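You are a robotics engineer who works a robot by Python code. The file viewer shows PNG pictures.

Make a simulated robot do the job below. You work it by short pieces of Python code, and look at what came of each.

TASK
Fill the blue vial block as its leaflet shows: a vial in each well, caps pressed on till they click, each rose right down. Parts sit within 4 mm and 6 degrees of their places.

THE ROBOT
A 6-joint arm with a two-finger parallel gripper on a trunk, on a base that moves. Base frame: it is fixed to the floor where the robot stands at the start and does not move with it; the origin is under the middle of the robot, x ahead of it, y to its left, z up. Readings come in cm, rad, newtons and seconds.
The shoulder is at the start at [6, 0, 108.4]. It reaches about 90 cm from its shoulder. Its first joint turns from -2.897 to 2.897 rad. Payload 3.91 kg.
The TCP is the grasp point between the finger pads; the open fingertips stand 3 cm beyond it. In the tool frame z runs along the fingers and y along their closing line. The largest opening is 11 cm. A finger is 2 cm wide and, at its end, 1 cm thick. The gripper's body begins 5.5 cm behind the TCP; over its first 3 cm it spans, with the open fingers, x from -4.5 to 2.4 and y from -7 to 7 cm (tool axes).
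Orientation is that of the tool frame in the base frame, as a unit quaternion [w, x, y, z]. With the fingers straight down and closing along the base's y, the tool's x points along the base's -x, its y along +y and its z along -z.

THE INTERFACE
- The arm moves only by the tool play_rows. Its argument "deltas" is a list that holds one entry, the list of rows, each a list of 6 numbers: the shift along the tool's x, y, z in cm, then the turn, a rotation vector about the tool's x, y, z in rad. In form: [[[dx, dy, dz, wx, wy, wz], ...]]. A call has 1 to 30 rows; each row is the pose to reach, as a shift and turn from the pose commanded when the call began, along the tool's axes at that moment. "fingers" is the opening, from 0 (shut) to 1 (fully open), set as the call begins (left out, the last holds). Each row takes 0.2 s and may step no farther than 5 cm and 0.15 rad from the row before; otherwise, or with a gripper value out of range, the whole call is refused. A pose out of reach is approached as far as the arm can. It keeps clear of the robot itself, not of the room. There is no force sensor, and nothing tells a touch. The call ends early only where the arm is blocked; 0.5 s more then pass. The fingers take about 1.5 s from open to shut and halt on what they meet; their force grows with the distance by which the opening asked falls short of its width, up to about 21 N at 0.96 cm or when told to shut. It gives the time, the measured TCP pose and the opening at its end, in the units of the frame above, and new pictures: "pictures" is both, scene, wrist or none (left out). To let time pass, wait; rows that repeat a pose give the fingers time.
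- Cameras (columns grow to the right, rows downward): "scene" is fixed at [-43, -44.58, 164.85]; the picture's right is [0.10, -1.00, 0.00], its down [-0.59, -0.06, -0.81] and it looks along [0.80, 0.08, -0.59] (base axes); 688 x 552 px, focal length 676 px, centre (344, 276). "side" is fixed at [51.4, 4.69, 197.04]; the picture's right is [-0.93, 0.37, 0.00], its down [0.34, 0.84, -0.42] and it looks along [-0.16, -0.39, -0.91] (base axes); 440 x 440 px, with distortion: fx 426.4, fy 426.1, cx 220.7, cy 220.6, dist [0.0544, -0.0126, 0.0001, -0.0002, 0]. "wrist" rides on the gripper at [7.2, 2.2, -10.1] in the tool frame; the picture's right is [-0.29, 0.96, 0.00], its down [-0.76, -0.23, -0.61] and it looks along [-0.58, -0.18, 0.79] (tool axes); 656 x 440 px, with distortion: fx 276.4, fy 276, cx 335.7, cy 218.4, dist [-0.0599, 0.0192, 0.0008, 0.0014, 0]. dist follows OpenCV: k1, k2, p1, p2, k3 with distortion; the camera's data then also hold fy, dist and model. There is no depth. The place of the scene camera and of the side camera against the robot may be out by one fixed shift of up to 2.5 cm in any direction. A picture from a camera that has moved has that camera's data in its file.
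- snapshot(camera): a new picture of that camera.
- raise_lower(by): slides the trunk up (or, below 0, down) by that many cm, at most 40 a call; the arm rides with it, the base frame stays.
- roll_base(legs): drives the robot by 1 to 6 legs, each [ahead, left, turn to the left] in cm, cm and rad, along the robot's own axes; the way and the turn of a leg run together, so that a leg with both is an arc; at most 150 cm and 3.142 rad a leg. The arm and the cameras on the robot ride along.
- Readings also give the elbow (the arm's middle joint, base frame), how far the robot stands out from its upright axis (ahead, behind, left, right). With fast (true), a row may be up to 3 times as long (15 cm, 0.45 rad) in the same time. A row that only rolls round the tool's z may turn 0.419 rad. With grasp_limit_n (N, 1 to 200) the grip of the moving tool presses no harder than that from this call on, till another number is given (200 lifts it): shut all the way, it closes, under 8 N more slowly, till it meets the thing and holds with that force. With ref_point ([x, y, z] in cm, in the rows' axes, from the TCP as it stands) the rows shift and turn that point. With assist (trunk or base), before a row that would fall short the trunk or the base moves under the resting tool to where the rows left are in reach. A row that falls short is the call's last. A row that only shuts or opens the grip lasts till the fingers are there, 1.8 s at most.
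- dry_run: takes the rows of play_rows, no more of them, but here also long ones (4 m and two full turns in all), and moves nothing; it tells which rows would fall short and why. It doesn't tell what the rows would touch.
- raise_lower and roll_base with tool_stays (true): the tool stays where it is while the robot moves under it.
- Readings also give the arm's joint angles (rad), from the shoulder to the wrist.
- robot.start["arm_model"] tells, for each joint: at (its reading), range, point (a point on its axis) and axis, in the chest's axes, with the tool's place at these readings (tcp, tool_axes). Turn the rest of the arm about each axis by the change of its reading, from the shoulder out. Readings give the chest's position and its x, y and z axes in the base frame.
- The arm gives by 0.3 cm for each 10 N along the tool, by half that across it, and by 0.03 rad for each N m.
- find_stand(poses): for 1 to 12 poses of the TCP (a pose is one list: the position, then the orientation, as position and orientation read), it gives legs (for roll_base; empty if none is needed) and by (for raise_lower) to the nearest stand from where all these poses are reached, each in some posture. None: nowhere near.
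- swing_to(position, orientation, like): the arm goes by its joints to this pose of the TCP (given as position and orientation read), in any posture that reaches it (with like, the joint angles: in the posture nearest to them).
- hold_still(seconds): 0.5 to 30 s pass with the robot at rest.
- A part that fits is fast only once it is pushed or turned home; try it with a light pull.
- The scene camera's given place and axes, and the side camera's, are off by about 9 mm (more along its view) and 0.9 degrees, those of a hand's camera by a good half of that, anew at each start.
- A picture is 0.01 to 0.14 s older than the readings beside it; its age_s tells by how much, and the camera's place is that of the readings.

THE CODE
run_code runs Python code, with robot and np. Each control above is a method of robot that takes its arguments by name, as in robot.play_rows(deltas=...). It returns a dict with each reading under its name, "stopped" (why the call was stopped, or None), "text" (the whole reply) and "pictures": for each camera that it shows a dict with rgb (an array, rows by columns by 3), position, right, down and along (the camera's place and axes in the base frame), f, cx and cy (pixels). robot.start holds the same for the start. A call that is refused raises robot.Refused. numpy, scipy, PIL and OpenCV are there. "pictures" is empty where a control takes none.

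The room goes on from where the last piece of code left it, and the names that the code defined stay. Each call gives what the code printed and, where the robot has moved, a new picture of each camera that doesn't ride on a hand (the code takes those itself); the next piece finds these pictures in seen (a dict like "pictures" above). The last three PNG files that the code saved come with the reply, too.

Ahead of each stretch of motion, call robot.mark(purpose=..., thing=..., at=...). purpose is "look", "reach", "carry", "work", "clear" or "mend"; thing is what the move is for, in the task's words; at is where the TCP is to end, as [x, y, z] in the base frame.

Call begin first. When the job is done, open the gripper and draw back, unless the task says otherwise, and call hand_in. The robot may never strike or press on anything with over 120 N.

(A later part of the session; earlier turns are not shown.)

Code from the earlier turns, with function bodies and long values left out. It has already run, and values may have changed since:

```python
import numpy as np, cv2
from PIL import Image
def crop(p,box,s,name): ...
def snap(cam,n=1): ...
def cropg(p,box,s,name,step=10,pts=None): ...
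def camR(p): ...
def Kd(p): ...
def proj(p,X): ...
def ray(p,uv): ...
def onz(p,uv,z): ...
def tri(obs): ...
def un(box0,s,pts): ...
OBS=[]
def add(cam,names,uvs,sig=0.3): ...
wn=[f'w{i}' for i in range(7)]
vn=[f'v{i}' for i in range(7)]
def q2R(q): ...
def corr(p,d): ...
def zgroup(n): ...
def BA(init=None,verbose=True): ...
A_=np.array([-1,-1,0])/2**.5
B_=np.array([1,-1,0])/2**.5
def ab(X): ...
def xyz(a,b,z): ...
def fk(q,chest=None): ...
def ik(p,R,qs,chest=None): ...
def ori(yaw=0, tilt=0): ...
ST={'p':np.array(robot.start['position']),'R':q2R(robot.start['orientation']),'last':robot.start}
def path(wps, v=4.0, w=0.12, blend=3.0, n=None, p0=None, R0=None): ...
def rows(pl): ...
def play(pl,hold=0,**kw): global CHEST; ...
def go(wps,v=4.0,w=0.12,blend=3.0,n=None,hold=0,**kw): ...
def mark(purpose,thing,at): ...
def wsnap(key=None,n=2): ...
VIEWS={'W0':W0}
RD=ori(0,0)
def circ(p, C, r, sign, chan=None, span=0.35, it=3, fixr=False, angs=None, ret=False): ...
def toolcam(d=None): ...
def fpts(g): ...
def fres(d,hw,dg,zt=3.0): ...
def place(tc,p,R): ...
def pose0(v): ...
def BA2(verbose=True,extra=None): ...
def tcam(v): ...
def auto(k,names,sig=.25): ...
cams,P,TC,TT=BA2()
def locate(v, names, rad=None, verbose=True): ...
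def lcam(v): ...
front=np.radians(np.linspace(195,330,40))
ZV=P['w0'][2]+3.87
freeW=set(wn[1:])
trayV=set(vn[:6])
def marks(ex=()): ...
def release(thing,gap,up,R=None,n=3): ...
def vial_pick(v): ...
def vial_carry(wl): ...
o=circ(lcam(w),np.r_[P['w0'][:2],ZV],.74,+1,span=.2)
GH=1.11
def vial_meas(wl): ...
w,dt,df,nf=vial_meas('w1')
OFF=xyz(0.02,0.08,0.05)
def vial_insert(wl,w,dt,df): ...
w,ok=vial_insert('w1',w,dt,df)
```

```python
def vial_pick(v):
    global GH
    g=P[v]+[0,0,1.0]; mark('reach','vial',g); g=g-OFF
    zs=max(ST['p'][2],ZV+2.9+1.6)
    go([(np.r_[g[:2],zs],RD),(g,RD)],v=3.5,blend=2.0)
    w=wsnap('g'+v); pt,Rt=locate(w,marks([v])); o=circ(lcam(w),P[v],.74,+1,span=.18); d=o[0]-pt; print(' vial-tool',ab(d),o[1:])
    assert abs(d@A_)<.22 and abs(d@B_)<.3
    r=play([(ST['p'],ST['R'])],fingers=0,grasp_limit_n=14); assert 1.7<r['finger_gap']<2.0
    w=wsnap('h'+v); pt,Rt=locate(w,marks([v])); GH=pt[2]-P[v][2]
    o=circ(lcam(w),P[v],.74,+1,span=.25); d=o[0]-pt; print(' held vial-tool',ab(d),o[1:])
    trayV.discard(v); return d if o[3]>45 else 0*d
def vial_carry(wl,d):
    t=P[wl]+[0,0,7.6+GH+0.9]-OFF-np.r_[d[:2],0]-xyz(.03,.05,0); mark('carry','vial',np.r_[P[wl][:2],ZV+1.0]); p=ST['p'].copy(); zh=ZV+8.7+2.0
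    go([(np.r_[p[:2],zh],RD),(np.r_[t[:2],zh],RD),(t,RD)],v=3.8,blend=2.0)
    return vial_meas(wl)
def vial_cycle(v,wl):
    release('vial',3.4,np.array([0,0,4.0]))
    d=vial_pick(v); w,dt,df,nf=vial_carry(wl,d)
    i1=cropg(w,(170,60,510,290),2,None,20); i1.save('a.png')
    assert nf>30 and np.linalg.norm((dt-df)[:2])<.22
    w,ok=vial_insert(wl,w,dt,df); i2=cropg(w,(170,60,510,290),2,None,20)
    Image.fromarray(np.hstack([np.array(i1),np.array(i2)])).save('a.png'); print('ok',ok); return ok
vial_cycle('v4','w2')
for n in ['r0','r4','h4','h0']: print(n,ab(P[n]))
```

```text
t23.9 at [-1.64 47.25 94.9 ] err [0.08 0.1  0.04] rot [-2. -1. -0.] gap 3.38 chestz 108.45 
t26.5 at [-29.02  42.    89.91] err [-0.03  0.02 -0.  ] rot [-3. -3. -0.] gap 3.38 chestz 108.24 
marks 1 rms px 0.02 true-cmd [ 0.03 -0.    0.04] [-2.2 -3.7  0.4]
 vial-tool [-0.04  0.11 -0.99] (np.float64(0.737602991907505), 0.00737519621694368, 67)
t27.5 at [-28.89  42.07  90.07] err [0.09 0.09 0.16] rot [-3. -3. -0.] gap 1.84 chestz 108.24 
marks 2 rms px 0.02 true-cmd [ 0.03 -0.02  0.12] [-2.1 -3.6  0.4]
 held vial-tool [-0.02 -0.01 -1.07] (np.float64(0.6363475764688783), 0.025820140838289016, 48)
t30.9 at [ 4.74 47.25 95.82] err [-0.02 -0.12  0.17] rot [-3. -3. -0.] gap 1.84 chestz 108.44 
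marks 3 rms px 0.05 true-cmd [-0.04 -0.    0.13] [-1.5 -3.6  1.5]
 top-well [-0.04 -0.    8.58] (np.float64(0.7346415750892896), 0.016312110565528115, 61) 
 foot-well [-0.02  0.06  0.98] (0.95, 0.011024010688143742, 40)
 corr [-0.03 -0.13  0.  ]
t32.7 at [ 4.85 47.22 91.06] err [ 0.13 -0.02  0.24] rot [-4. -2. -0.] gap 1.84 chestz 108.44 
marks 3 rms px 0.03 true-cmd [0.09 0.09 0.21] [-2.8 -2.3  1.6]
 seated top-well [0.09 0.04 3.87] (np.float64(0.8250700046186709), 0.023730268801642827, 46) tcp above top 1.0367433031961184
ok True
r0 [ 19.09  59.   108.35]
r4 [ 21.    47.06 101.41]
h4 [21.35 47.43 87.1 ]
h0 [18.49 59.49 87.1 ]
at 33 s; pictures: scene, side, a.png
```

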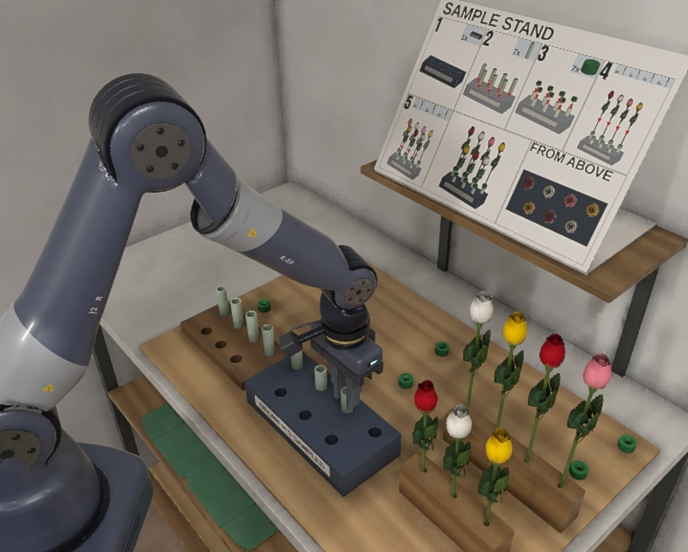

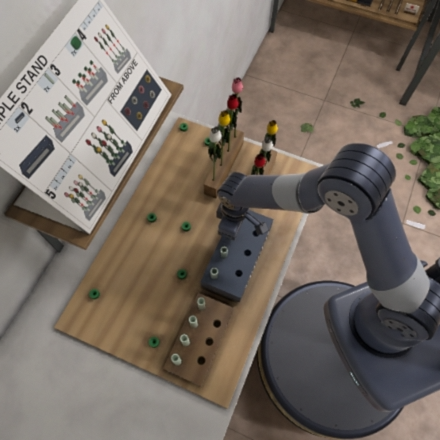

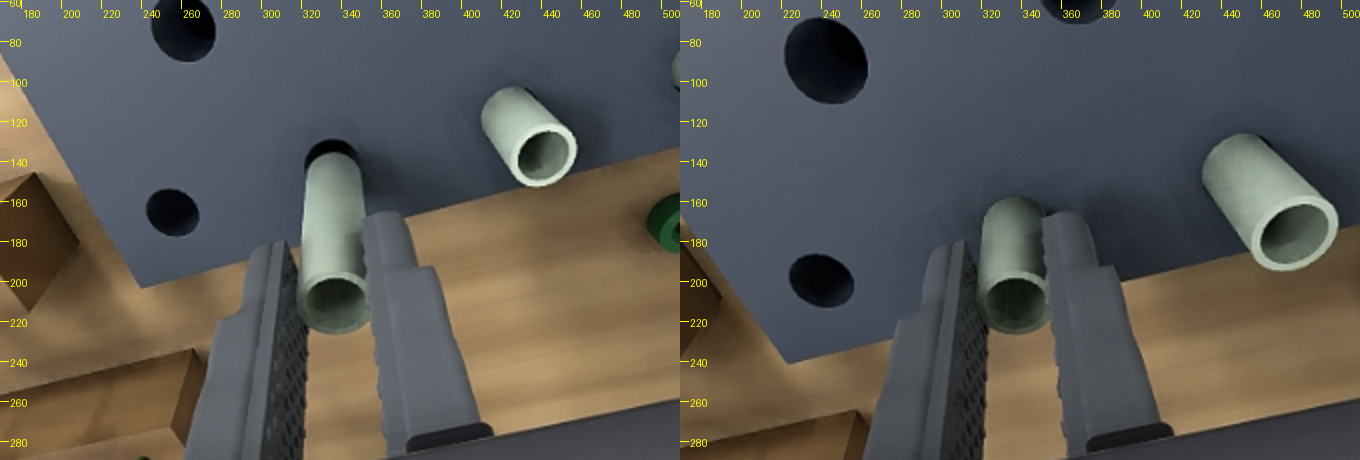

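```python
seat={}
def marks(ex=()): return [n for n in sorted(freeW)+sorted(trayV)+['vs'+k[1] for k in sorted(seat)] if n not in ex]
def note_seated(w,wls):
    c=lcam(w)
    for wl in wls:
        o=circ(c,np.r_[P[wl][:2],ZV],.74,+1,span=.2)
        if o is not None and o[3]>55 and abs(o[1]-.74)<.03:
            seat.setdefault(wl,[]).append(o[0]); P['vs'+wl[1]]=np.mean(seat[wl],0); print(' seated',wl,ab(o[0]-P[wl]),o[1:])
note_seated(VIEWS['r0'],['w0']); note_seated([v for k,v in VIEWS.items() if k.startswith('pw2')][0],['w0','w1'])
def vial_cycle(v,wl,prev):
    release('vial',3.4,np.array([0,0,4.0]))
    w=wsnap('r'+prev); locate(w,marks()); note_seated(w,[prev])
    d=vial_pick(v); w,dt,df,nf=vial_carry(wl,d)
    i1=cropg(w,(170,60,510,290),2,None,20); i1.save('a.png')
    assert nf>30 and np.linalg.norm((dt-df)[:2])<.22
    w,ok=vial_insert(wl,w,dt,df); i2=cropg(w,(170,60,510,290),2,None,20)
    Image.fromarray(np.hstack([np.array(i1),np.array(i2)])).save('a.png'); print('ok',ok); return ok
vial_cycle('v3','w3','w2')
```

```text
seated w0 [-0.07 -0.05  3.87] (np.float64(0.7354943616666887), 0.008333743153477246, 72)
 seated w0 [-0.01 -0.04  3.87] (np.float64(0.7388683337331174), 0.007943073940617969, 72)
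 seated w1 [ 0.06 -0.07  3.87] (np.float64(0.7348019663562114), 0.007795367882548227, 72)
t34.3 at [ 4.78 47.29 94.9 ] err [0.06 0.05 0.08] rot [-4. -2. -0.] gap 3.35 chestz 108.43 
marks 5 rms px 0.07 true-cmd [0.07 0.03 0.18] [-2.7 -1.1  1.5]
 seated w2 [ 0.02 -0.03  3.87] (np.float64(0.7374789641755185), 0.007797955346696301, 72)
t36.5 at [-16.38  47.38  89.88] err [ 0.11 -0.07 -0.03] rot [ 0.  0. -0.] gap 3.35 chestz 108.44 
marks 5 rms px 0.20 true-cmd [ 0.14 -0.02  0.  ] [ 5.9 -2.4  1.6]
 vial-tool [-0.09  0.1  -0.95] (np.float64(0.7412561296468211), 0.010718343969356888, 71)
t37.8 at [-16.38  47.4   89.92] err [ 0.11 -0.05  0.01] rot [-2. -1. -0.] gap 1.88 chestz 108.43 
marks 5 rms px 0.21 true-cmd [0.13 0.   0.05] [ 4.4 -3.6  1.5]
 held vial-tool [ 0.01  0.06 -1.  ] (np.float64(0.6608029110352374), 0.025098269701666974, 54)
t41.4 at [11.09 47.48 95.63] err [-0.03  0.19  0.06] rot [-2. -1. -0.] gap 1.88 chestz 108.43 
marks 3 rms px 0.06 true-cmd [0.05 0.19 0.18] [-0.4 -2.   1.2]
 top-well [0.03 0.17 8.63] (np.float64(0.7385293227737874), 0.015385415528342713, 63) 
 foot-well [0.03 0.21 1.03] (0.95, 0.00948502623714562, 40)
 corr [ 0.   -0.08  0.  ]
t43.3 at [11.19 47.35 90.88] err [0.06 0.15 0.14] rot [-1.  2. -0.] gap 1.88 chestz 108.44 
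marks 3 rms px 0.12 true-cmd [0.12 0.17 0.18] [0.4 1.  1.4]
 seated top-well [0.08 0.02 3.87] (np.float64(0.7317956566519075), 0.013711689062004852, 61) tcp above top 0.929381490298951
ok True
at 43 s; pictures: scene, side, a.png
```

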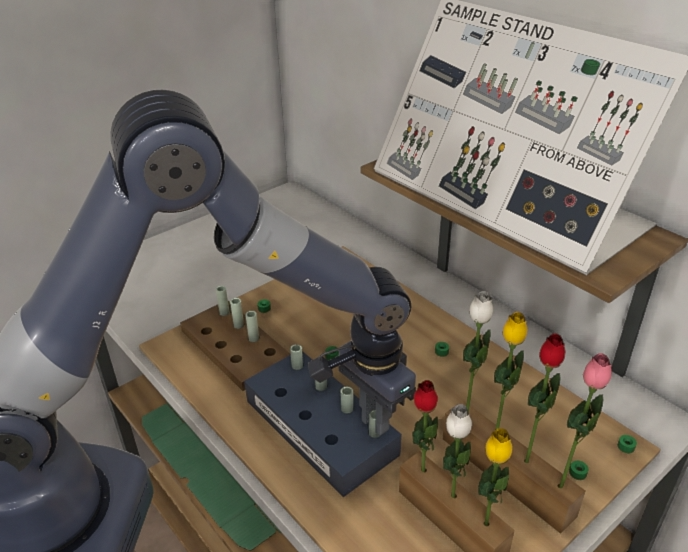

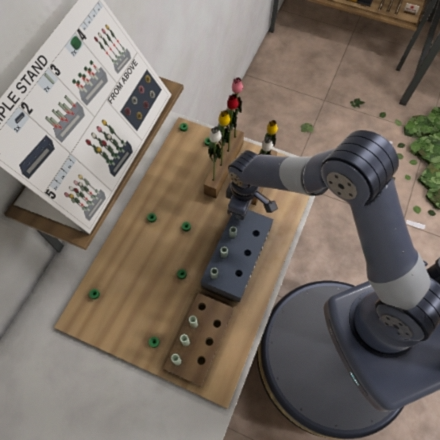

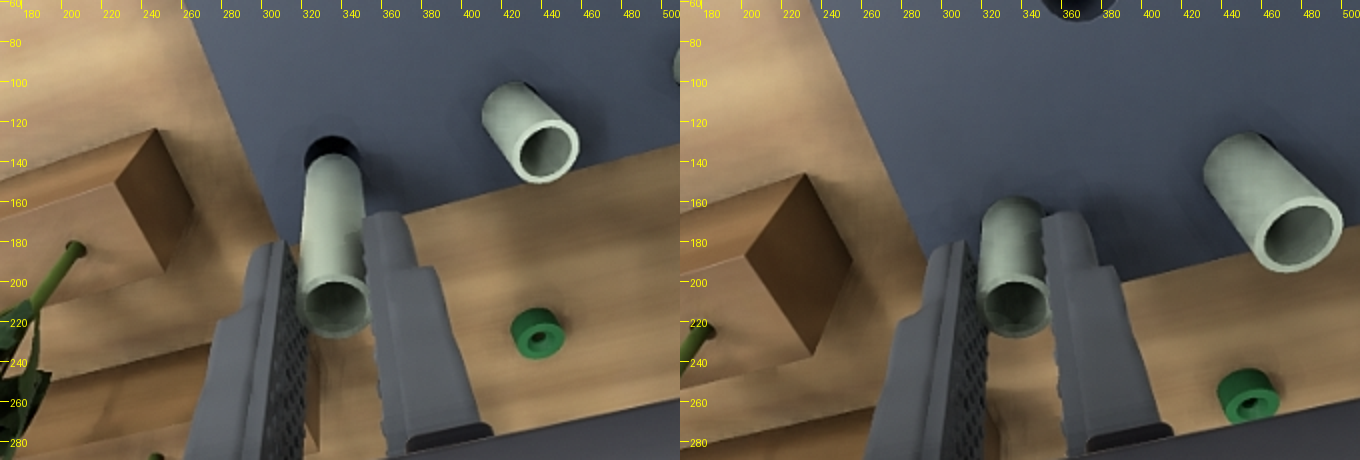

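```python
ok=vial_cycle('v2','w6','w3')
if ok:
    import shutil; shutil.copy('a.png','b.png')
    ok=vial_cycle('v1','w5','w6')
```

```text
t44.9 at [11.21 47.36 94.77] err [0.09 0.16 0.03] rot [-3.  1. -0.] gap 3.38 chestz 108.43 
marks 3 rms px 0.07 true-cmd [0.07 0.12 0.04] [-1.7  1.   1.5]
 seated w3 [0.01 0.   3.87] (np.float64(0.7350078347661875), 0.008649645731167258, 72)
t48.3 at [-21.57  47.5   89.92] err [-0.1   0.05  0.01] rot [-3.  1. -0.] gap 3.38 chestz 108.33 
marks 4 rms px 0.21 true-cmd [-0.09 -0.02  0.07] [3.  0.2 1.5]
 vial-tool [ 0.11  0.1  -1.02] (np.float64(0.740810191331823), 0.00722558382229706, 71)
t49.6 at [-21.5   47.45  89.98] err [-0.03  0.01  0.07] rot [-4.  0.  1.] gap 1.9 chestz 108.34 
marks 4 rms px 0.20 true-cmd [-0.03  0.    0.08] [ 0.7 -1.9  1.6]
 held vial-tool [ 0.05  0.24 -1.03] (np.float64(0.839023577884745), 0.021539493775117297, 52)
t53.4 at [ 7.84 41.44 95.78] err [-0.02  0.13  0.18] rot [-4.  0.  1.] gap 1.9 chestz 108.39 
marks 4 rms px 0.08 true-cmd [-0.07  0.27  0.18] [-1.3  0.6  1.2]
 top-well [-0.16  0.03  8.63] (np.float64(0.7349622931405962), 0.018998891337308463, 63) 
 foot-well [-0.11  0.1   1.03] (0.95, 0.008585905586864702, 40)
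 corr [0.03 0.11 0.  ]
t55.3 at [ 7.95 41.49 91.03] err [0.07 0.07 0.26] rot [-4. -2.  1.] gap 1.9 chestz 108.4 
marks 2 rms px 0.03 true-cmd [0.04 0.11 0.18] [-2.4 -1.9  1.4]
 seated top-well [-0.02 -0.07  3.87] (np.float64(0.7302666026562236), 0.015846869721996247, 63) tcp above top 0.9551990730053461
ok True
t57.2 at [ 7.87 41.53 95.12] err [-0.02  0.11  0.35] rot [-4. -2.  1.] gap 3.36 chestz 108.39 
marks 5 rms px 0.09 true-cmd [0.02 0.12 0.24] [-1.4 -1.6  2.2]
 seated w6 [ 0.05 -0.04  3.87] (np.float64(0.7358152393042636), 0.008257661279400402, 72)
t60.3 at [-26.42  47.52  89.88] err [ 0.06  0.06 -0.03] rot [-4. -2.  1.] gap 3.36 chestz 108.34 
marks 2 rms px 0.02 true-cmd [0.1  0.04 0.  ] [-3.5 -3.4  2.4]
 vial-tool [-0.05  0.05 -0.95] (np.float64(0.7433134997497123), 0.007460819970646722, 64)
t61.3 at [-26.36  47.53  89.8 ] err [ 0.12  0.07 -0.11] rot [ 0.  4. -0.] gap 1.89 chestz 108.33 
marks 2 rms px 0.05 true-cmd [0.09 0.05 0.06] [ 0.1 -0.2  1.8]
 held vial-tool [ 0.06  0.2  -1.01] (np.float64(0.8413617280778128), 0.02194239389369885, 52)
t64.5 at [ 1.36 41.29 95.6 ] err [-0.07 -0.07  0.01] rot [ 0.  4. -0.] gap 1.89 chestz 108.49 
marks 4 rms px 0.07 true-cmd [ 0.04 -0.04  0.1 ] [0.  1.4 2.6]
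 top-well [-0.03 -0.28  8.55] (np.float64(0.7435770249085814), 0.01664955682999161, 59) 
 foot-well [-0.03 -0.27  0.95] (0.95, 0.008581377959452938, 40)
 corr [0.06 0.16 0.  ]
t66.4 at [ 1.6  41.46 90.87] err [ 0.11 -0.05  0.11] rot [ 2.  5. -0.] gap 1.89 chestz 108.49 
marks 2 rms px 0.07 true-cmd [0.12 0.06 0.18] [1.6 2.5 3. ]
 seated top-well [ 0.1  -0.07  3.87] (np.float64(0.7434783798589479), 0.014865251132816936, 63) tcp above top 0.9458843406598731
ok True
at 66 s; pictures: scene, side, b.png, a.png
```

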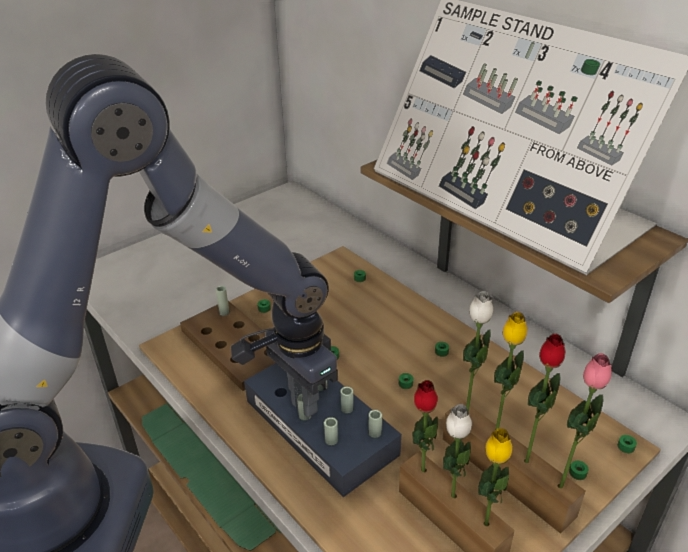

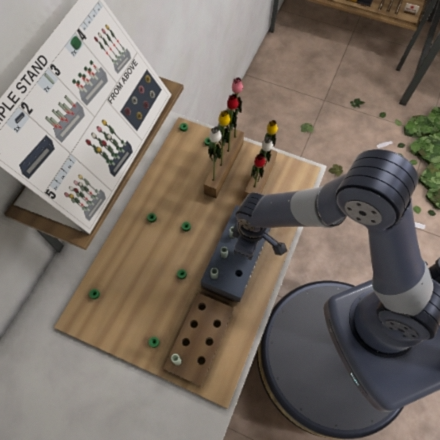

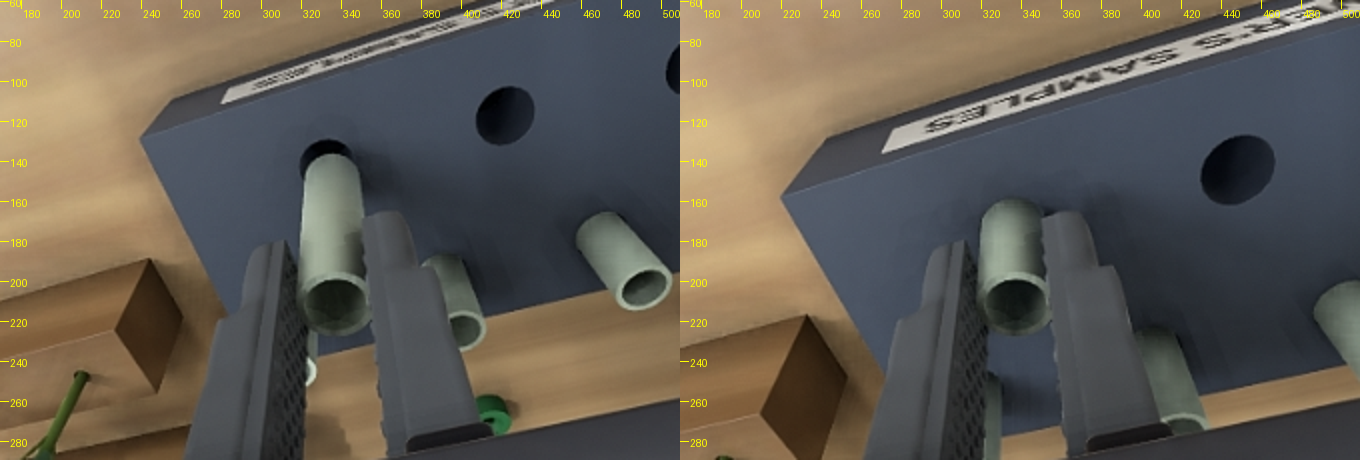

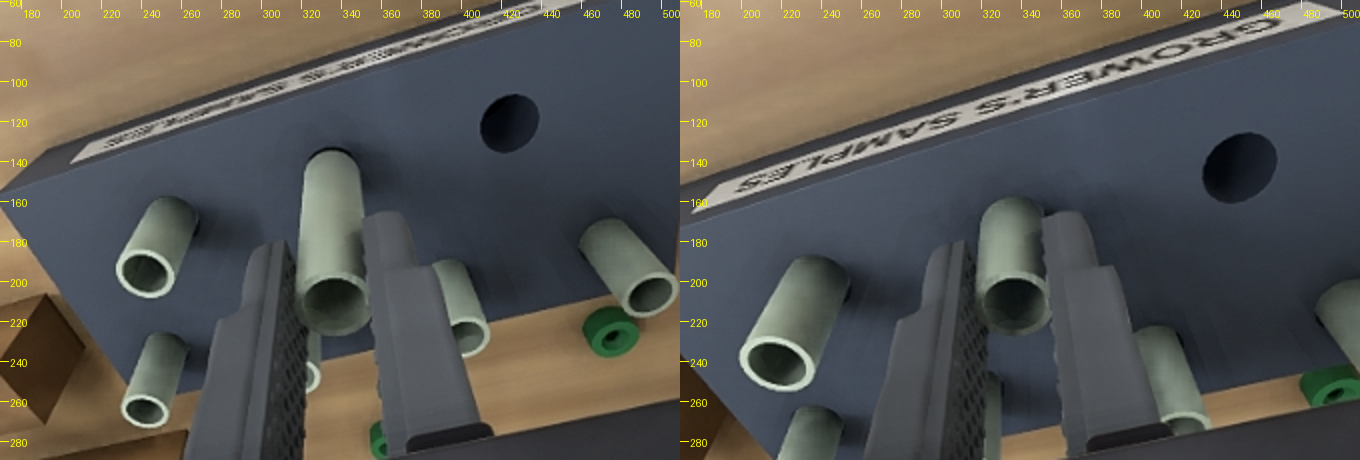

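```python
def vial_pick(v):
    global GH
    g=P[v]+[0,0,1.0]; mark('reach','vial',g); g=g-OFF
    zs=max(ST['p'][2],ZV+2.9+1.6)
    go([(np.r_[g[:2],zs],RD),(g,RD)],v=3.5,blend=2.0)
    w=wsnap('g'+v); pt,Rt=locate(w,marks()); o=circ(lcam(w),P[v],.74,+1,span=.18); d=o[0]-pt; print(' vial-tool',ab(d),o[1:])
    assert abs(d@A_)<.22 and abs(d@B_)<.3
    r=play([(ST['p'],ST['R'])],fingers=0,grasp_limit_n=14); assert 1.7<r['finger_gap']<2.0
    GH=-d[2]+.04; trayV.discard(v); return xyz(-.03,d@B_-.07,0)
ok=vial_cycle('v0','w4','w5')
```

```text
t68.0 at [ 1.65 41.71 94.95] err [0.16 0.19 0.19] rot [ 1.  3. -0.] gap 3.35 chestz 108.48 
marks 5 rms px 0.05 true-cmd [0.06 0.14 0.11] [0.7 1.7 1.6]
 seated w5 [ 0.05 -0.02  3.87] (np.float64(0.7386640628628338), 0.009933995042727073, 72)
t71.6 at [-31.23  47.5   90.01] err [0.23 0.03 0.1 ] rot [ 1.  3. -0.] gap 3.35 chestz 108.39 
marks 1 rms px 0.00 true-cmd [0.14 0.03 0.09] [2.1 1.7 0.6]
 vial-tool [-0.12  0.05 -1.04] (np.float64(0.740768021748948), 0.00701933944060174, 56)
t72.8 at [-31.25  47.5   90.04] err [0.21 0.04 0.13] rot [-1. -3. -0.] gap 1.88 chestz 108.39 
t75.8 at [-4.71 41.68 95.61] err [ 0.17  0.08 -0.05] rot [-2. -1.  1.] gap 1.88 chestz 108.41 
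marks 5 rms px 0.06 true-cmd [0.2  0.15 0.11] [-1.2 -2.4  1.6]
 top-well [0.2  0.1  8.56] (np.float64(0.7305194464574803), 0.017675466514247513, 61) 
 foot-well [0.23 0.15 0.96] (0.95, 0.009015951449607987, 40)
 corr [-0.04 -0.06  0.  ]
t77.7 at [-4.79 41.68 91.19] err [0.13 0.15 0.36] rot [-3. -3. -0.] gap 1.88 chestz 108.41 
marks 2 rms px 0.02 true-cmd [0.11 0.13 0.25] [-2.9 -2.9  0.1]
 seated top-well [0.07 0.01 3.87] (np.float64(0.7306793137088052), 0.018429649298316364, 64) tcp above top 1.0798531006014542
ok True
at 78 s; pictures: scene, side, a.png
```

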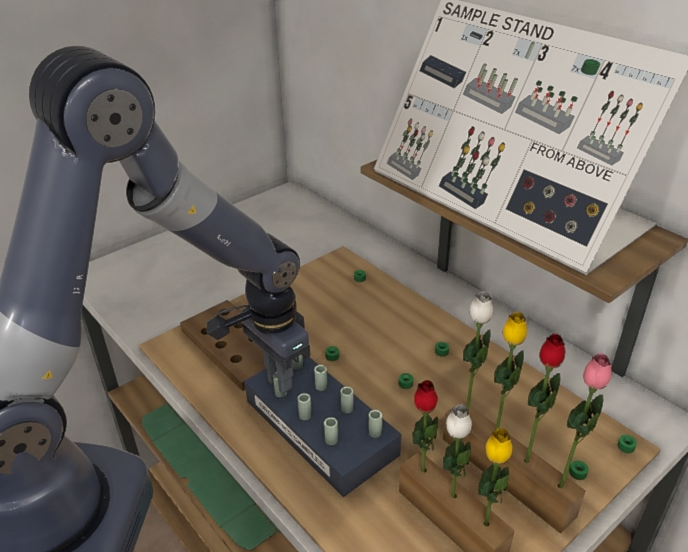

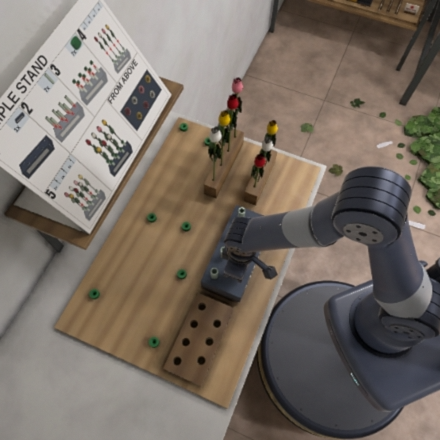

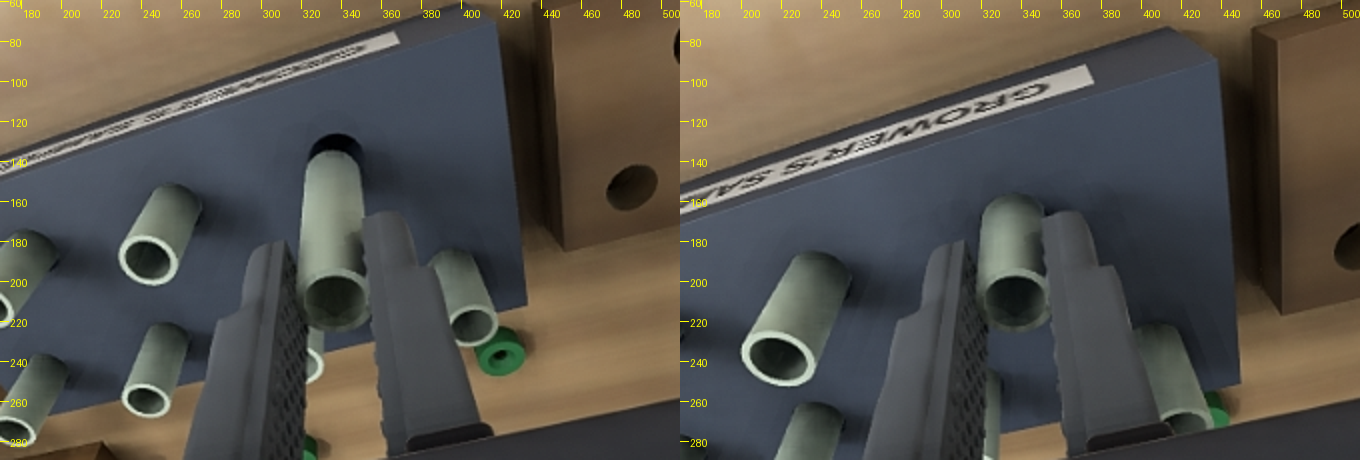

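```python
print(list(VIEWS))
cn=[f'c{i}' for i in range(1,8)]
tiles=[]
for k,v in VIEWS.items():
    if 'T' not in v: continue
    c=lcam(v)
    for n in ['c2','c3','c4','c5','c1']:
        u=proj(c,P[n])[0]
        if 25<u[0]<630 and 25<u[1]<300:
            x,y=int(u[0]),int(u[1]); t=v['rgb'][y-24:y+24,x-24:x+24].astype(int)
            gm=((t[...,1]-t[...,0]>15)&(t[...,1]-t[...,2]>10)).sum()
            if gm>250: tiles.append((gm,k,n,cropg(v,(x-24,y-24,x+24,y+24),5,None,0,[u])))
tiles.sort(key=lambda t:(t[2],-t[0]))
from PIL import ImageDraw
def sheet(ims,name,cols=6,labels=None):
    w,h=ims[0].size; rows_=(len(ims)+cols-1)//cols; S_=Image.new('RGB',(w*min(cols,len(ims)),h*rows_))
    for i,m in enumerate(ims):
        S_.paste(m,((i%cols)*w,(i//cols)*h))
        if labels: ImageDraw.Draw(S_).text(((i%cols)*w+3,(i//cols)*h+3),labels[i],fill='white')
    S_.save(name)
sheet([t[3] for t in tiles[:30]],'a.png',6,[t[1]+' '+t[2] for t in tiles[:30]])
```

```text
['W0', 'W1', 'W2', 'W3', 'G0', 'W4', 'G1', 'G2', 'G3', 'r0', 'gv5', 'pw1', 'pw112', 'iw1', 'gv4', 'hv4', 'pw216', 'iw2', 'rw2', 'gv3', 'hv3', 'pw321', 'iw3', 'rw3', 'gv2', 'hv2', 'pw626', 'iw6', 'rw6', 'gv1', 'hv1', 'pw531', 'iw5', 'rw5', 'gv0', 'pw435', 'iw4']
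at 78 s; pictures: a.png
```

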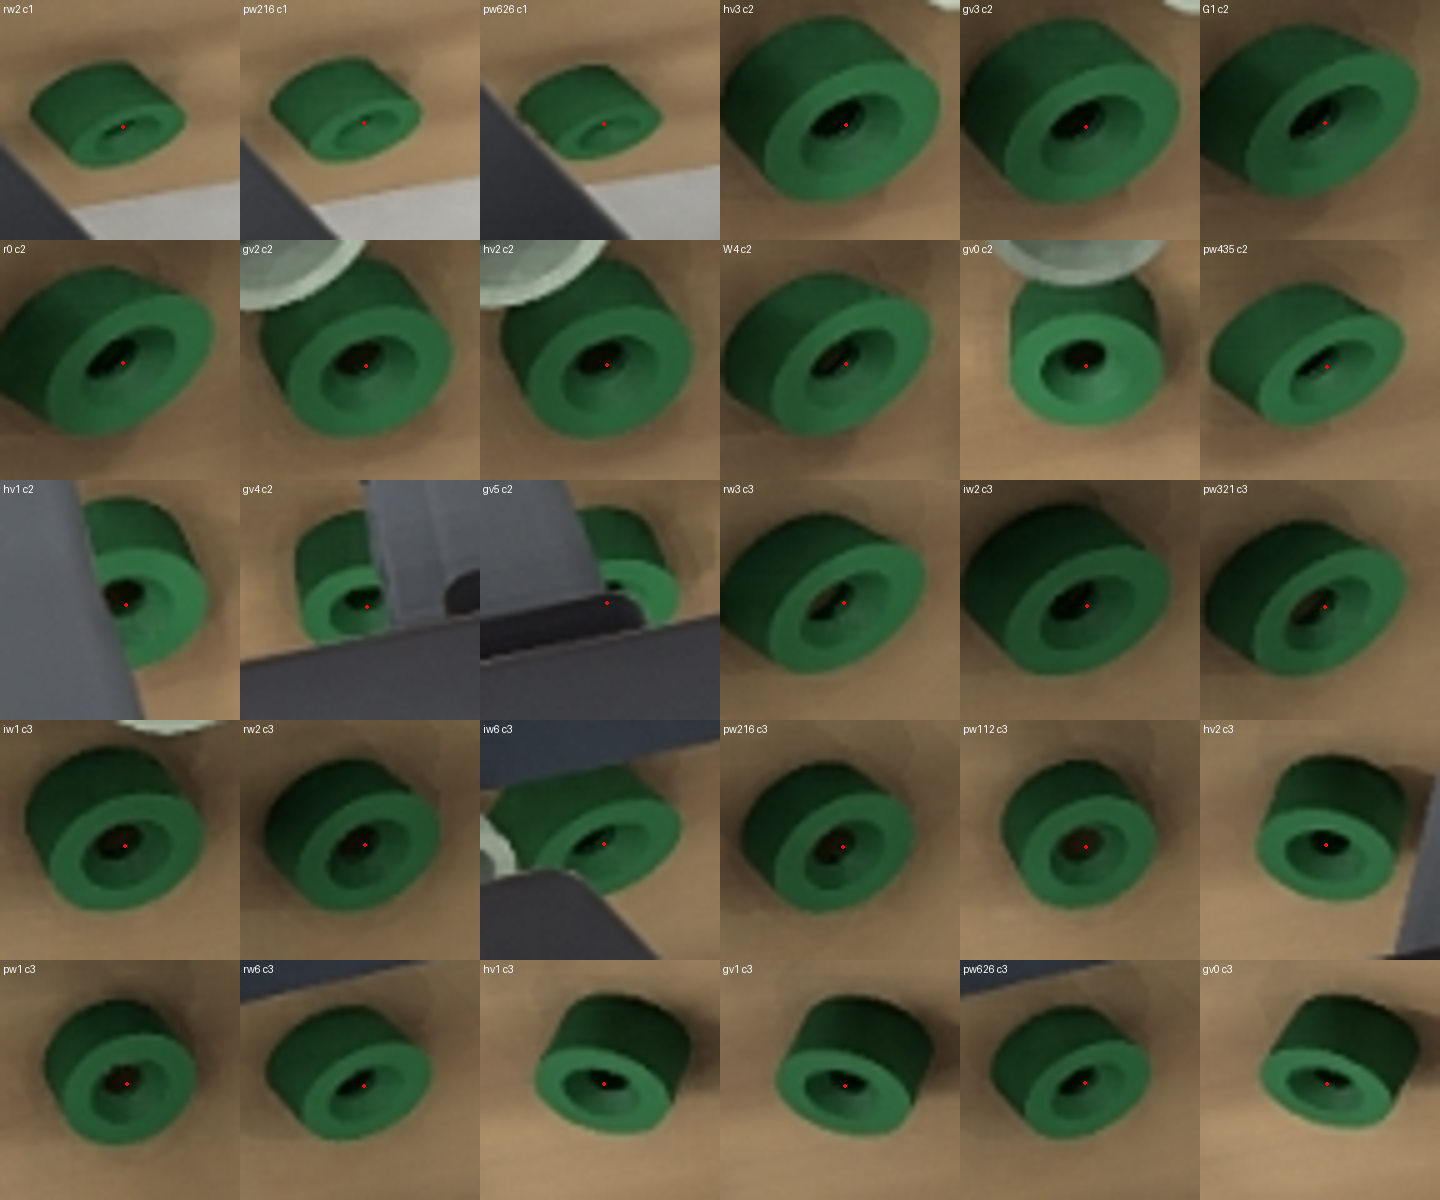

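```python
grn=lambda g: g[...,1]-g[...,0]
def capfit(c,C,r=1.27,span=.3,fixr=False): return circ(c,C,r,-1,chan=grn,span=span,fixr=fixr)
CO={}
for gm,k,n,_ in tiles:
    c=lcam(VIEWS[k]); o=capfit(c,P[n]+[0,0,.2])
    if o is not None and o[3]>58: CO.setdefault(n,[]).append((k,c,proj(c,o[0])[0]))
CP={}
for n,l in CO.items():
    if len(l)<3: continue
    X,e=tri([(c,u) for k,c,u in l]); CP[n]=X
    print(n,len(l),ab(X),'old',ab(P[n]),np.abs(e).mean(), 'r',np.mean([capfit(c,X)[1] for k,c,u in l]))
for k,c,u in CO['c3'][:6]+CO['c2'][:4]:
    n='c3' if any(c is cc for _,cc,_ in CO['c3']) else 'c2'
    X=CP[n]; v=c['position']-X; a0=np.arctan2(v@B_,v@A_); an=a0+np.radians(np.linspace(-60,60,30)); out=[]
    for H in (1.3,1.5,1.7):
        o=circ(c,X-[0,0,H],1.27,-1,chan=lambda g:(g[...,1]-g[...,0]),span=.3,fixr=True,angs=an); out.append(((o[0]-X)@(v*[1,1,0])/np.linalg.norm(v[:2])).round(2))
    o=circ(c,X,.72,+1,chan=lambda g:g[...,1],span=.15)
    print(k,n,out,'funnel r',o[1:])
```

```text
c3 4 [-10.    56.56  82.58] old [-10.03  56.49  82.43] 0.1625 r 1.2764303618954265
Traceback (most recent call last):
  File "code27", line 13, in <module>
    for k,c,u in CO['c3'][:6]+CO['c2'][:4]:
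                              ~~^^^^^^
KeyError: 'c2'
at 78 s; pictures: none, as the robot has not moved
```

```python
CO={}
for gm,k,n,_ in tiles:
    c=lcam(VIEWS[k]); o=capfit(c,P[n]+[0,0,.15],span=.25)
    if o is not None and o[3]>44 and abs(o[1]-1.27)<.07: CO.setdefault(n,[]).append((k,c,proj(c,o[0])[0]))
CP={}
for n,l in CO.items():
    if len(l)<3: continue
    X,e=tri([(c,u) for k,c,u in l]); CP[n]=X
    print(n,len(l),ab(X),'old',ab(P[n]),np.abs(e).mean().round(2), 'r',np.mean([capfit(c,X,span=.15)[1] for k,c,u in l]))
for n in ('c3','c2'):
  for k,c,u in CO[n][:6]:
    X=CP[n]; v=c['position']-X; a0=np.arctan2(v@B_,v@A_); an=a0+np.radians(np.linspace(-60,60,30)); out=[]
    for H in (1.2,1.4,1.6):
        o=circ(c,X-[0,0,H],1.27,-1,chan=grn,span=.3,fixr=True,angs=an); out.append(float(((o[0]-X)@(v*[1,1,0])/np.linalg.norm(v[:2])).round(2)))
    o=circ(c,X,.72,+1,chan=lambda g:g[...,1],span=.15)
    print(k,n,out,'funnel',ab(o[0]-X),'r%.3f %.3f %d'%o[1:])
```

```text
c2 9 [-29.49  55.28  82.56] old [-29.51  55.24  82.43] 0.18 r 1.2852272019199256
c3 18 [-10.    56.56  82.56] old [-10.03  56.49  82.43] 0.13 r 1.2766779546360312
rw3 c3 [0.17, -0.04, -0.24] funnel [0.02 0.01 0.  ] r0.735 0.026 57
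iw2 c3 [0.22, 0.02, -0.17] funnel [ 0.03 -0.02  0.  ] r0.735 0.017 60
pw321 c3 [0.14, -0.05, -0.24] funnel [-0.01  0.03  0.  ] r0.727 0.022 57
iw1 c3 [0.14, -0.02, -0.19] funnel [-0.01  0.03  0.  ] r0.735 0.020 69
rw2 c3 [0.09, -0.07, -0.24] funnel [-0.04  0.07  0.  ] r0.736 0.019 63
iw6 c3 [0.01, -0.23, -0.26] funnel [-0.03 -0.04  0.  ] r0.685 0.028 42
hv3 c2 [0.11, -0.08, -0.26] funnel [-0.04  0.08  0.  ] r0.746 0.015 53
gv3 c2 [0.1, -0.09, -0.28] funnel [-0.04  0.07  0.  ] r0.747 0.016 58
G1 c2 [0.16, -0.04, -0.24] funnel [-0.03  0.02  0.  ] r0.746 0.021 46
r0 c2 [0.19, -0.01, -0.21] funnel [-0.02 -0.01  0.  ] r0.724 0.018 51
gv2 c2 [0.07, -0.08, -0.24] funnel [-0.02  0.06  0.  ] r0.750 0.021 54
hv2 c2 [0.06, -0.41, -0.26] funnel [-0.02  0.08  0.  ] r0.748 0.019 56
at 78 s; pictures: none, as the robot has not moved
```

```python
ZC=82.56; HC=1.35; ZG=ZC-HC
for n in cn: P[n]=CP[n] if n in CP else np.r_[tri([(cams[k],u) for k,m,u,s in OBS if m==n])[0][:2],ZC]
for n in cn: print(n,ab(P[n]))
OFF=xyz(0.06,0.08,0.07)
release('vial',4.2,np.array([0,0,4.0]))
w=wsnap('rw4'); locate(w,marks()); note_seated(w,['w4'])
g=np.r_[P['c3'][:2],ZG+0.25+2.88]; mark('reach','cap',g); g=g-OFF
go([(np.r_[g[:2],94.8],RD),(g,RD)],v=3,blend=2.0)
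w=wsnap('gc3'); pt,Rt=locate(w,marks()); o=capfit(lcam(w),P['c3'],span=.2); print('cap-tool',ab(o[0]-pt),o[1:], 'cap-map',ab(o[0]-P['c3']))
cropg(w,(0,0,656,440),2,'a.png',40)
```

```text
c1 [-24.42  75.81  82.56]
c2 [-29.49  55.28  82.56]
c3 [-10.    56.56  82.56]
c4 [ 3.63 61.59 82.56]
c5 [ 2.18 72.13 82.56]
c6 [33.66 67.9  82.56]
c7 [35.71 77.49 82.56]
t79.9 at [-4.87 41.57 94.97] err [0.05 0.03 0.14] rot [-3. -3. -0.] gap 4.16 chestz 108.4 
marks 4 rms px 0.06 true-cmd [0.04 0.02 0.16] [-3.3 -2.7  0.7]
 seated w4 [ 0.06 -0.01  3.87] (np.float64(0.737400051970229), 0.008299187551007134, 72)
t83.1 at [-9.89 56.63 84.48] err [0.17 0.15 0.21] rot [-3. -3. -0.] gap 4.16 chestz 108.4 
no marks
cap-tool [-0.05  0.19 -1.83] (np.float64(1.2561926340920588), 0.03770988591539854, 42) cap-map [-0.04  0.2   0.  ]
at 83 s; pictures: scene, side, a.png
```

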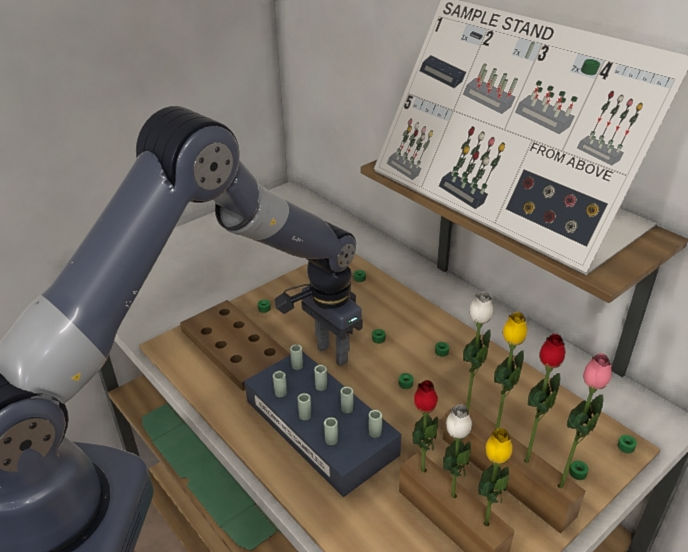

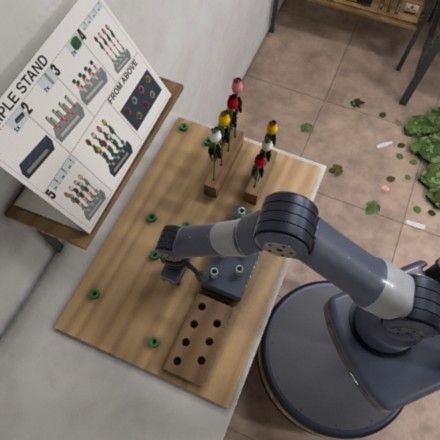

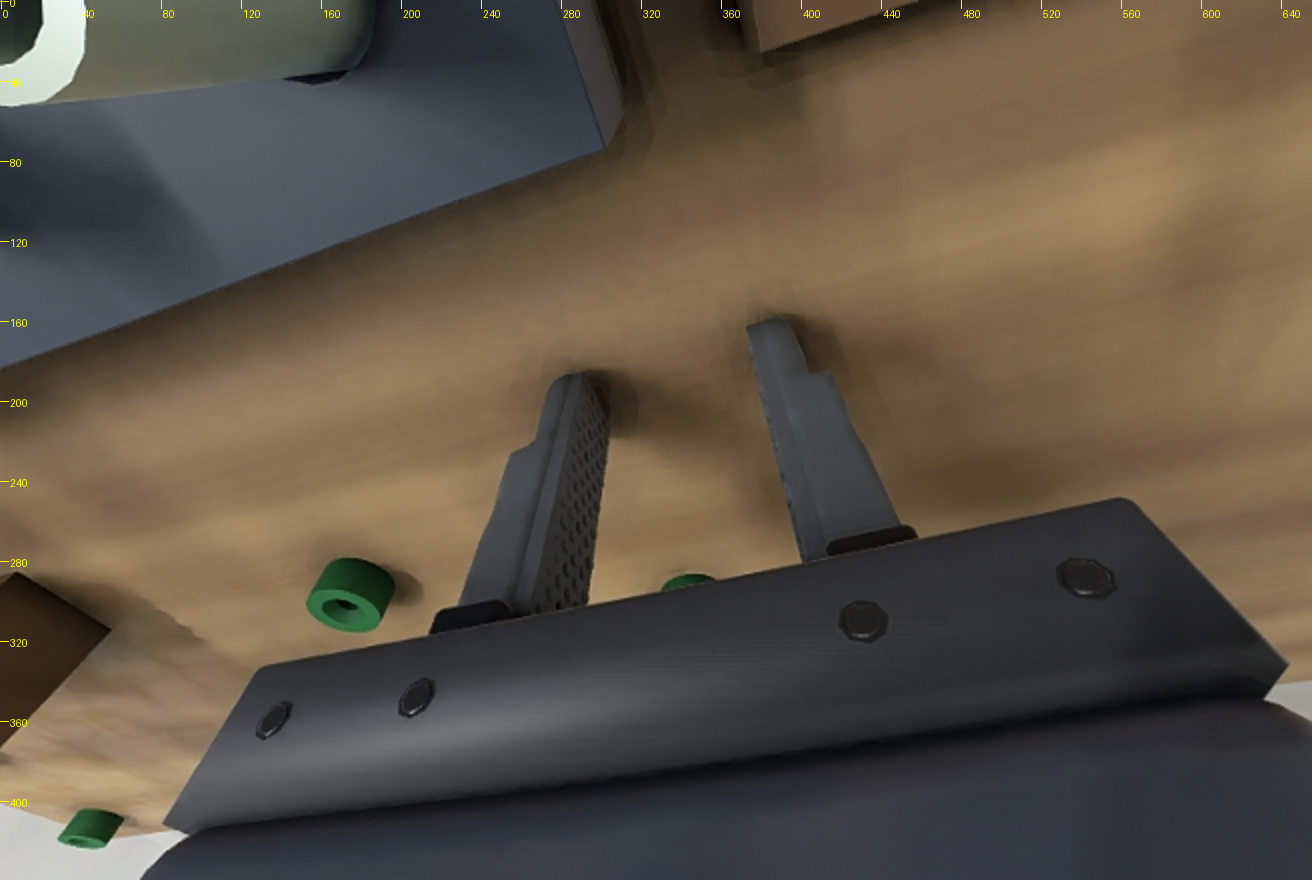

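```python
Sn=snap('scene',4); Dn=snap('side',4)
def cam_with(k,p): c=dict(cams[k]); c['rgb']=p['rgb']; return c
cs=cam_with('S',Sn); cd=cam_with('D',Dn)
X=onz(cs,(378,333.5),ZC)[0]; o=capfit(cs,X,span=.5,fixr=True); print('scene',ab(o[0]),o[1:])
for n in cn:
    o2=capfit(cs,P[n],span=.5,fixr=True); print(n,None if o2 is None else (ab(o2[0]-P[n]),o2[1:]))
i1=cropg(VIEWS['rw4'],(300,150,520,320),3,None,20,proj(lcam(VIEWS['rw4']),[P['c3']]))
i2=cropg(Sn,(250,250,470,420),3,None,20,proj(cs,[P[n] for n in cn]+[o[0]]))
i3=cropg(Dn,(70,190,290,360),3,None,20,proj(cd,[P[n] for n in cn]+[o[0]]))
i4=cropg(w,(230,150,450,320),3,None,20,proj(lcam(w),[o[0],o[0]-[0,0,HC]]))
sheet([i1,i2,i3,i4],'a.png',2)
print(ST['last']['text'])
```

```text
scene [-7.91 65.9  82.56] (1.27, 0.03399619014263514, 34)
c1 (array([ 0.08, -0.04,  0.  ]), (1.27, 0.03366332053880001, 34))
c2 (array([ 0.19, -0.2 ,  0.  ]), (1.27, 0.03152291629085225, 24))
c3 (array([0.2 , 0.29, 0.  ]), (1.27, 0.03132882591031419, 24))
c4 (array([ 0.13, -0.1 ,  0.  ]), (1.27, 0.03155849542528762, 31))
c5 (array([ 0.12, -0.12,  0.  ]), (1.27, 0.03307325059750215, 35))
c6 (array([ 0.16, -0.21,  0.  ]), (1.27, 0.030587407669820686, 45))
c7 (array([ 0.11, -0.03,  0.  ]), (1.27, 0.029116064304418453, 42))
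time_s: 83.1
position: [47.04, -33.05, 84.48]
orientation: [-0.002, 0.383, 0.924, -0.001]
finger_gap: 4.16
joint angles: [0.675, 1.03, 0.0, 1.274, -0.002, 0.841, 0.11]
elbow: [29.13, -18.49, 129.94]
joints allow a turn about the tool's z of: [2.793, -2.967]
trunk travel left (down, up): [-52.4, 6.6]
robot x, y, heading: [0.02, -0.03, -0.006]
stands out: [53.0, 29.6, 29.6, 38.7]
chest position: [0.07, -0.19, 108.4]
chest axes: [[1.0, 0.0, -0.0008], [0.0, 1.0, 0.0004], [0.0008, -0.0004, 1.0]]
at 83 s; pictures: a.png
```

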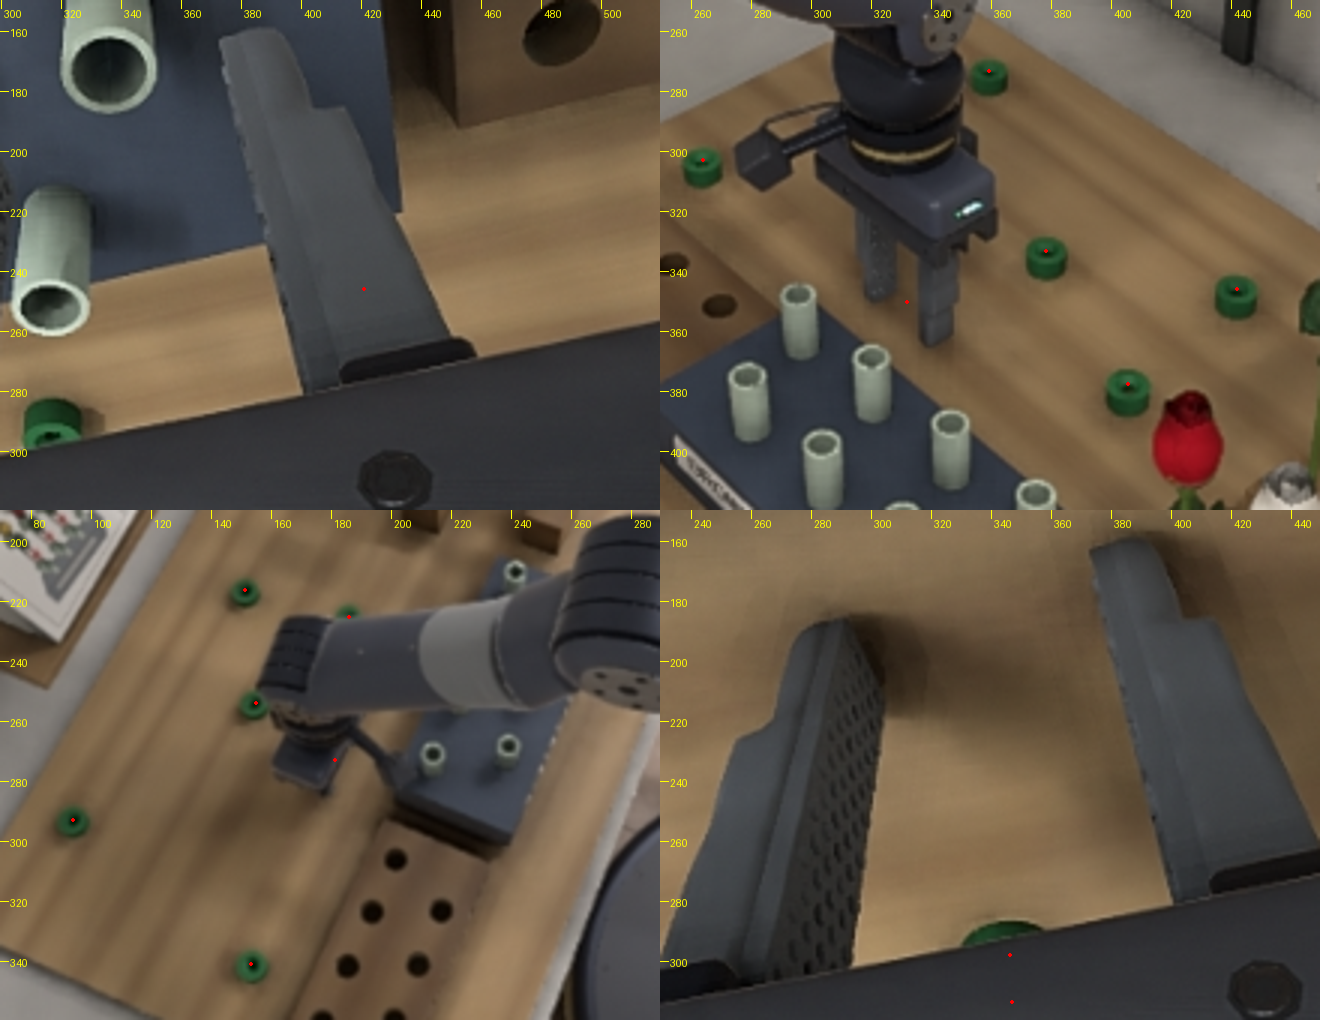

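```python
P['c3']=xyz(-8.04,66.0,ZC)
g=np.r_[P['c3'][:2],ZG+0.25+2.88]; mark('mend','cap',g); g=g-OFF
go([(ST['p']+xyz(.4,2,3),RD),(g+xyz(0,-.6,3.0),RD),(g+[0,0,2.0],RD)],v=3,blend=1.5)
w=wsnap('ac3'); pt,Rt=locate(w,[]); c=lcam(w); o=capfit(c,P['c3'],span=.4); print('cap-tool',ab(o[0]-pt),o[1:], 'cap-map',ab(o[0]-P['c3']))
for n in ['c4','c5','c1']:
    o2=capfit(c,P[n],span=.3); print(n,None if o2 is None else (ab(o2[0]-P[n]),o2[1:]))
cropg(w,(0,0,656,440),2,'a.png',40,proj(c,o[0]))
```

```text
t84.7 at [-8.03 65.92 86.26] err [ 0.07  0.   -0.01] rot [-6. -2. -0.] gap 4.16 chestz 108.44 
no marks
cap-tool [ 0.17  0.04 -3.69] (np.float64(1.2676531964532547), 0.012590080092646162, 63) cap-map [ 0.16 -0.04  0.  ]
c4 (array([ 0.04, -0.02,  0.  ]), (np.float64(1.2654787903391167), 0.01222078498140473, 68))
c5 (array([ 0.11, -0.09,  0.  ]), (np.float64(1.2434113047926658), 0.0214804893094464, 39))
c1 (array([0.17, 0.04, 0.  ]), (np.float64(1.273138842598208), 0.02180770681493308, 47))
at 85 s; pictures: scene, side, a.png
```

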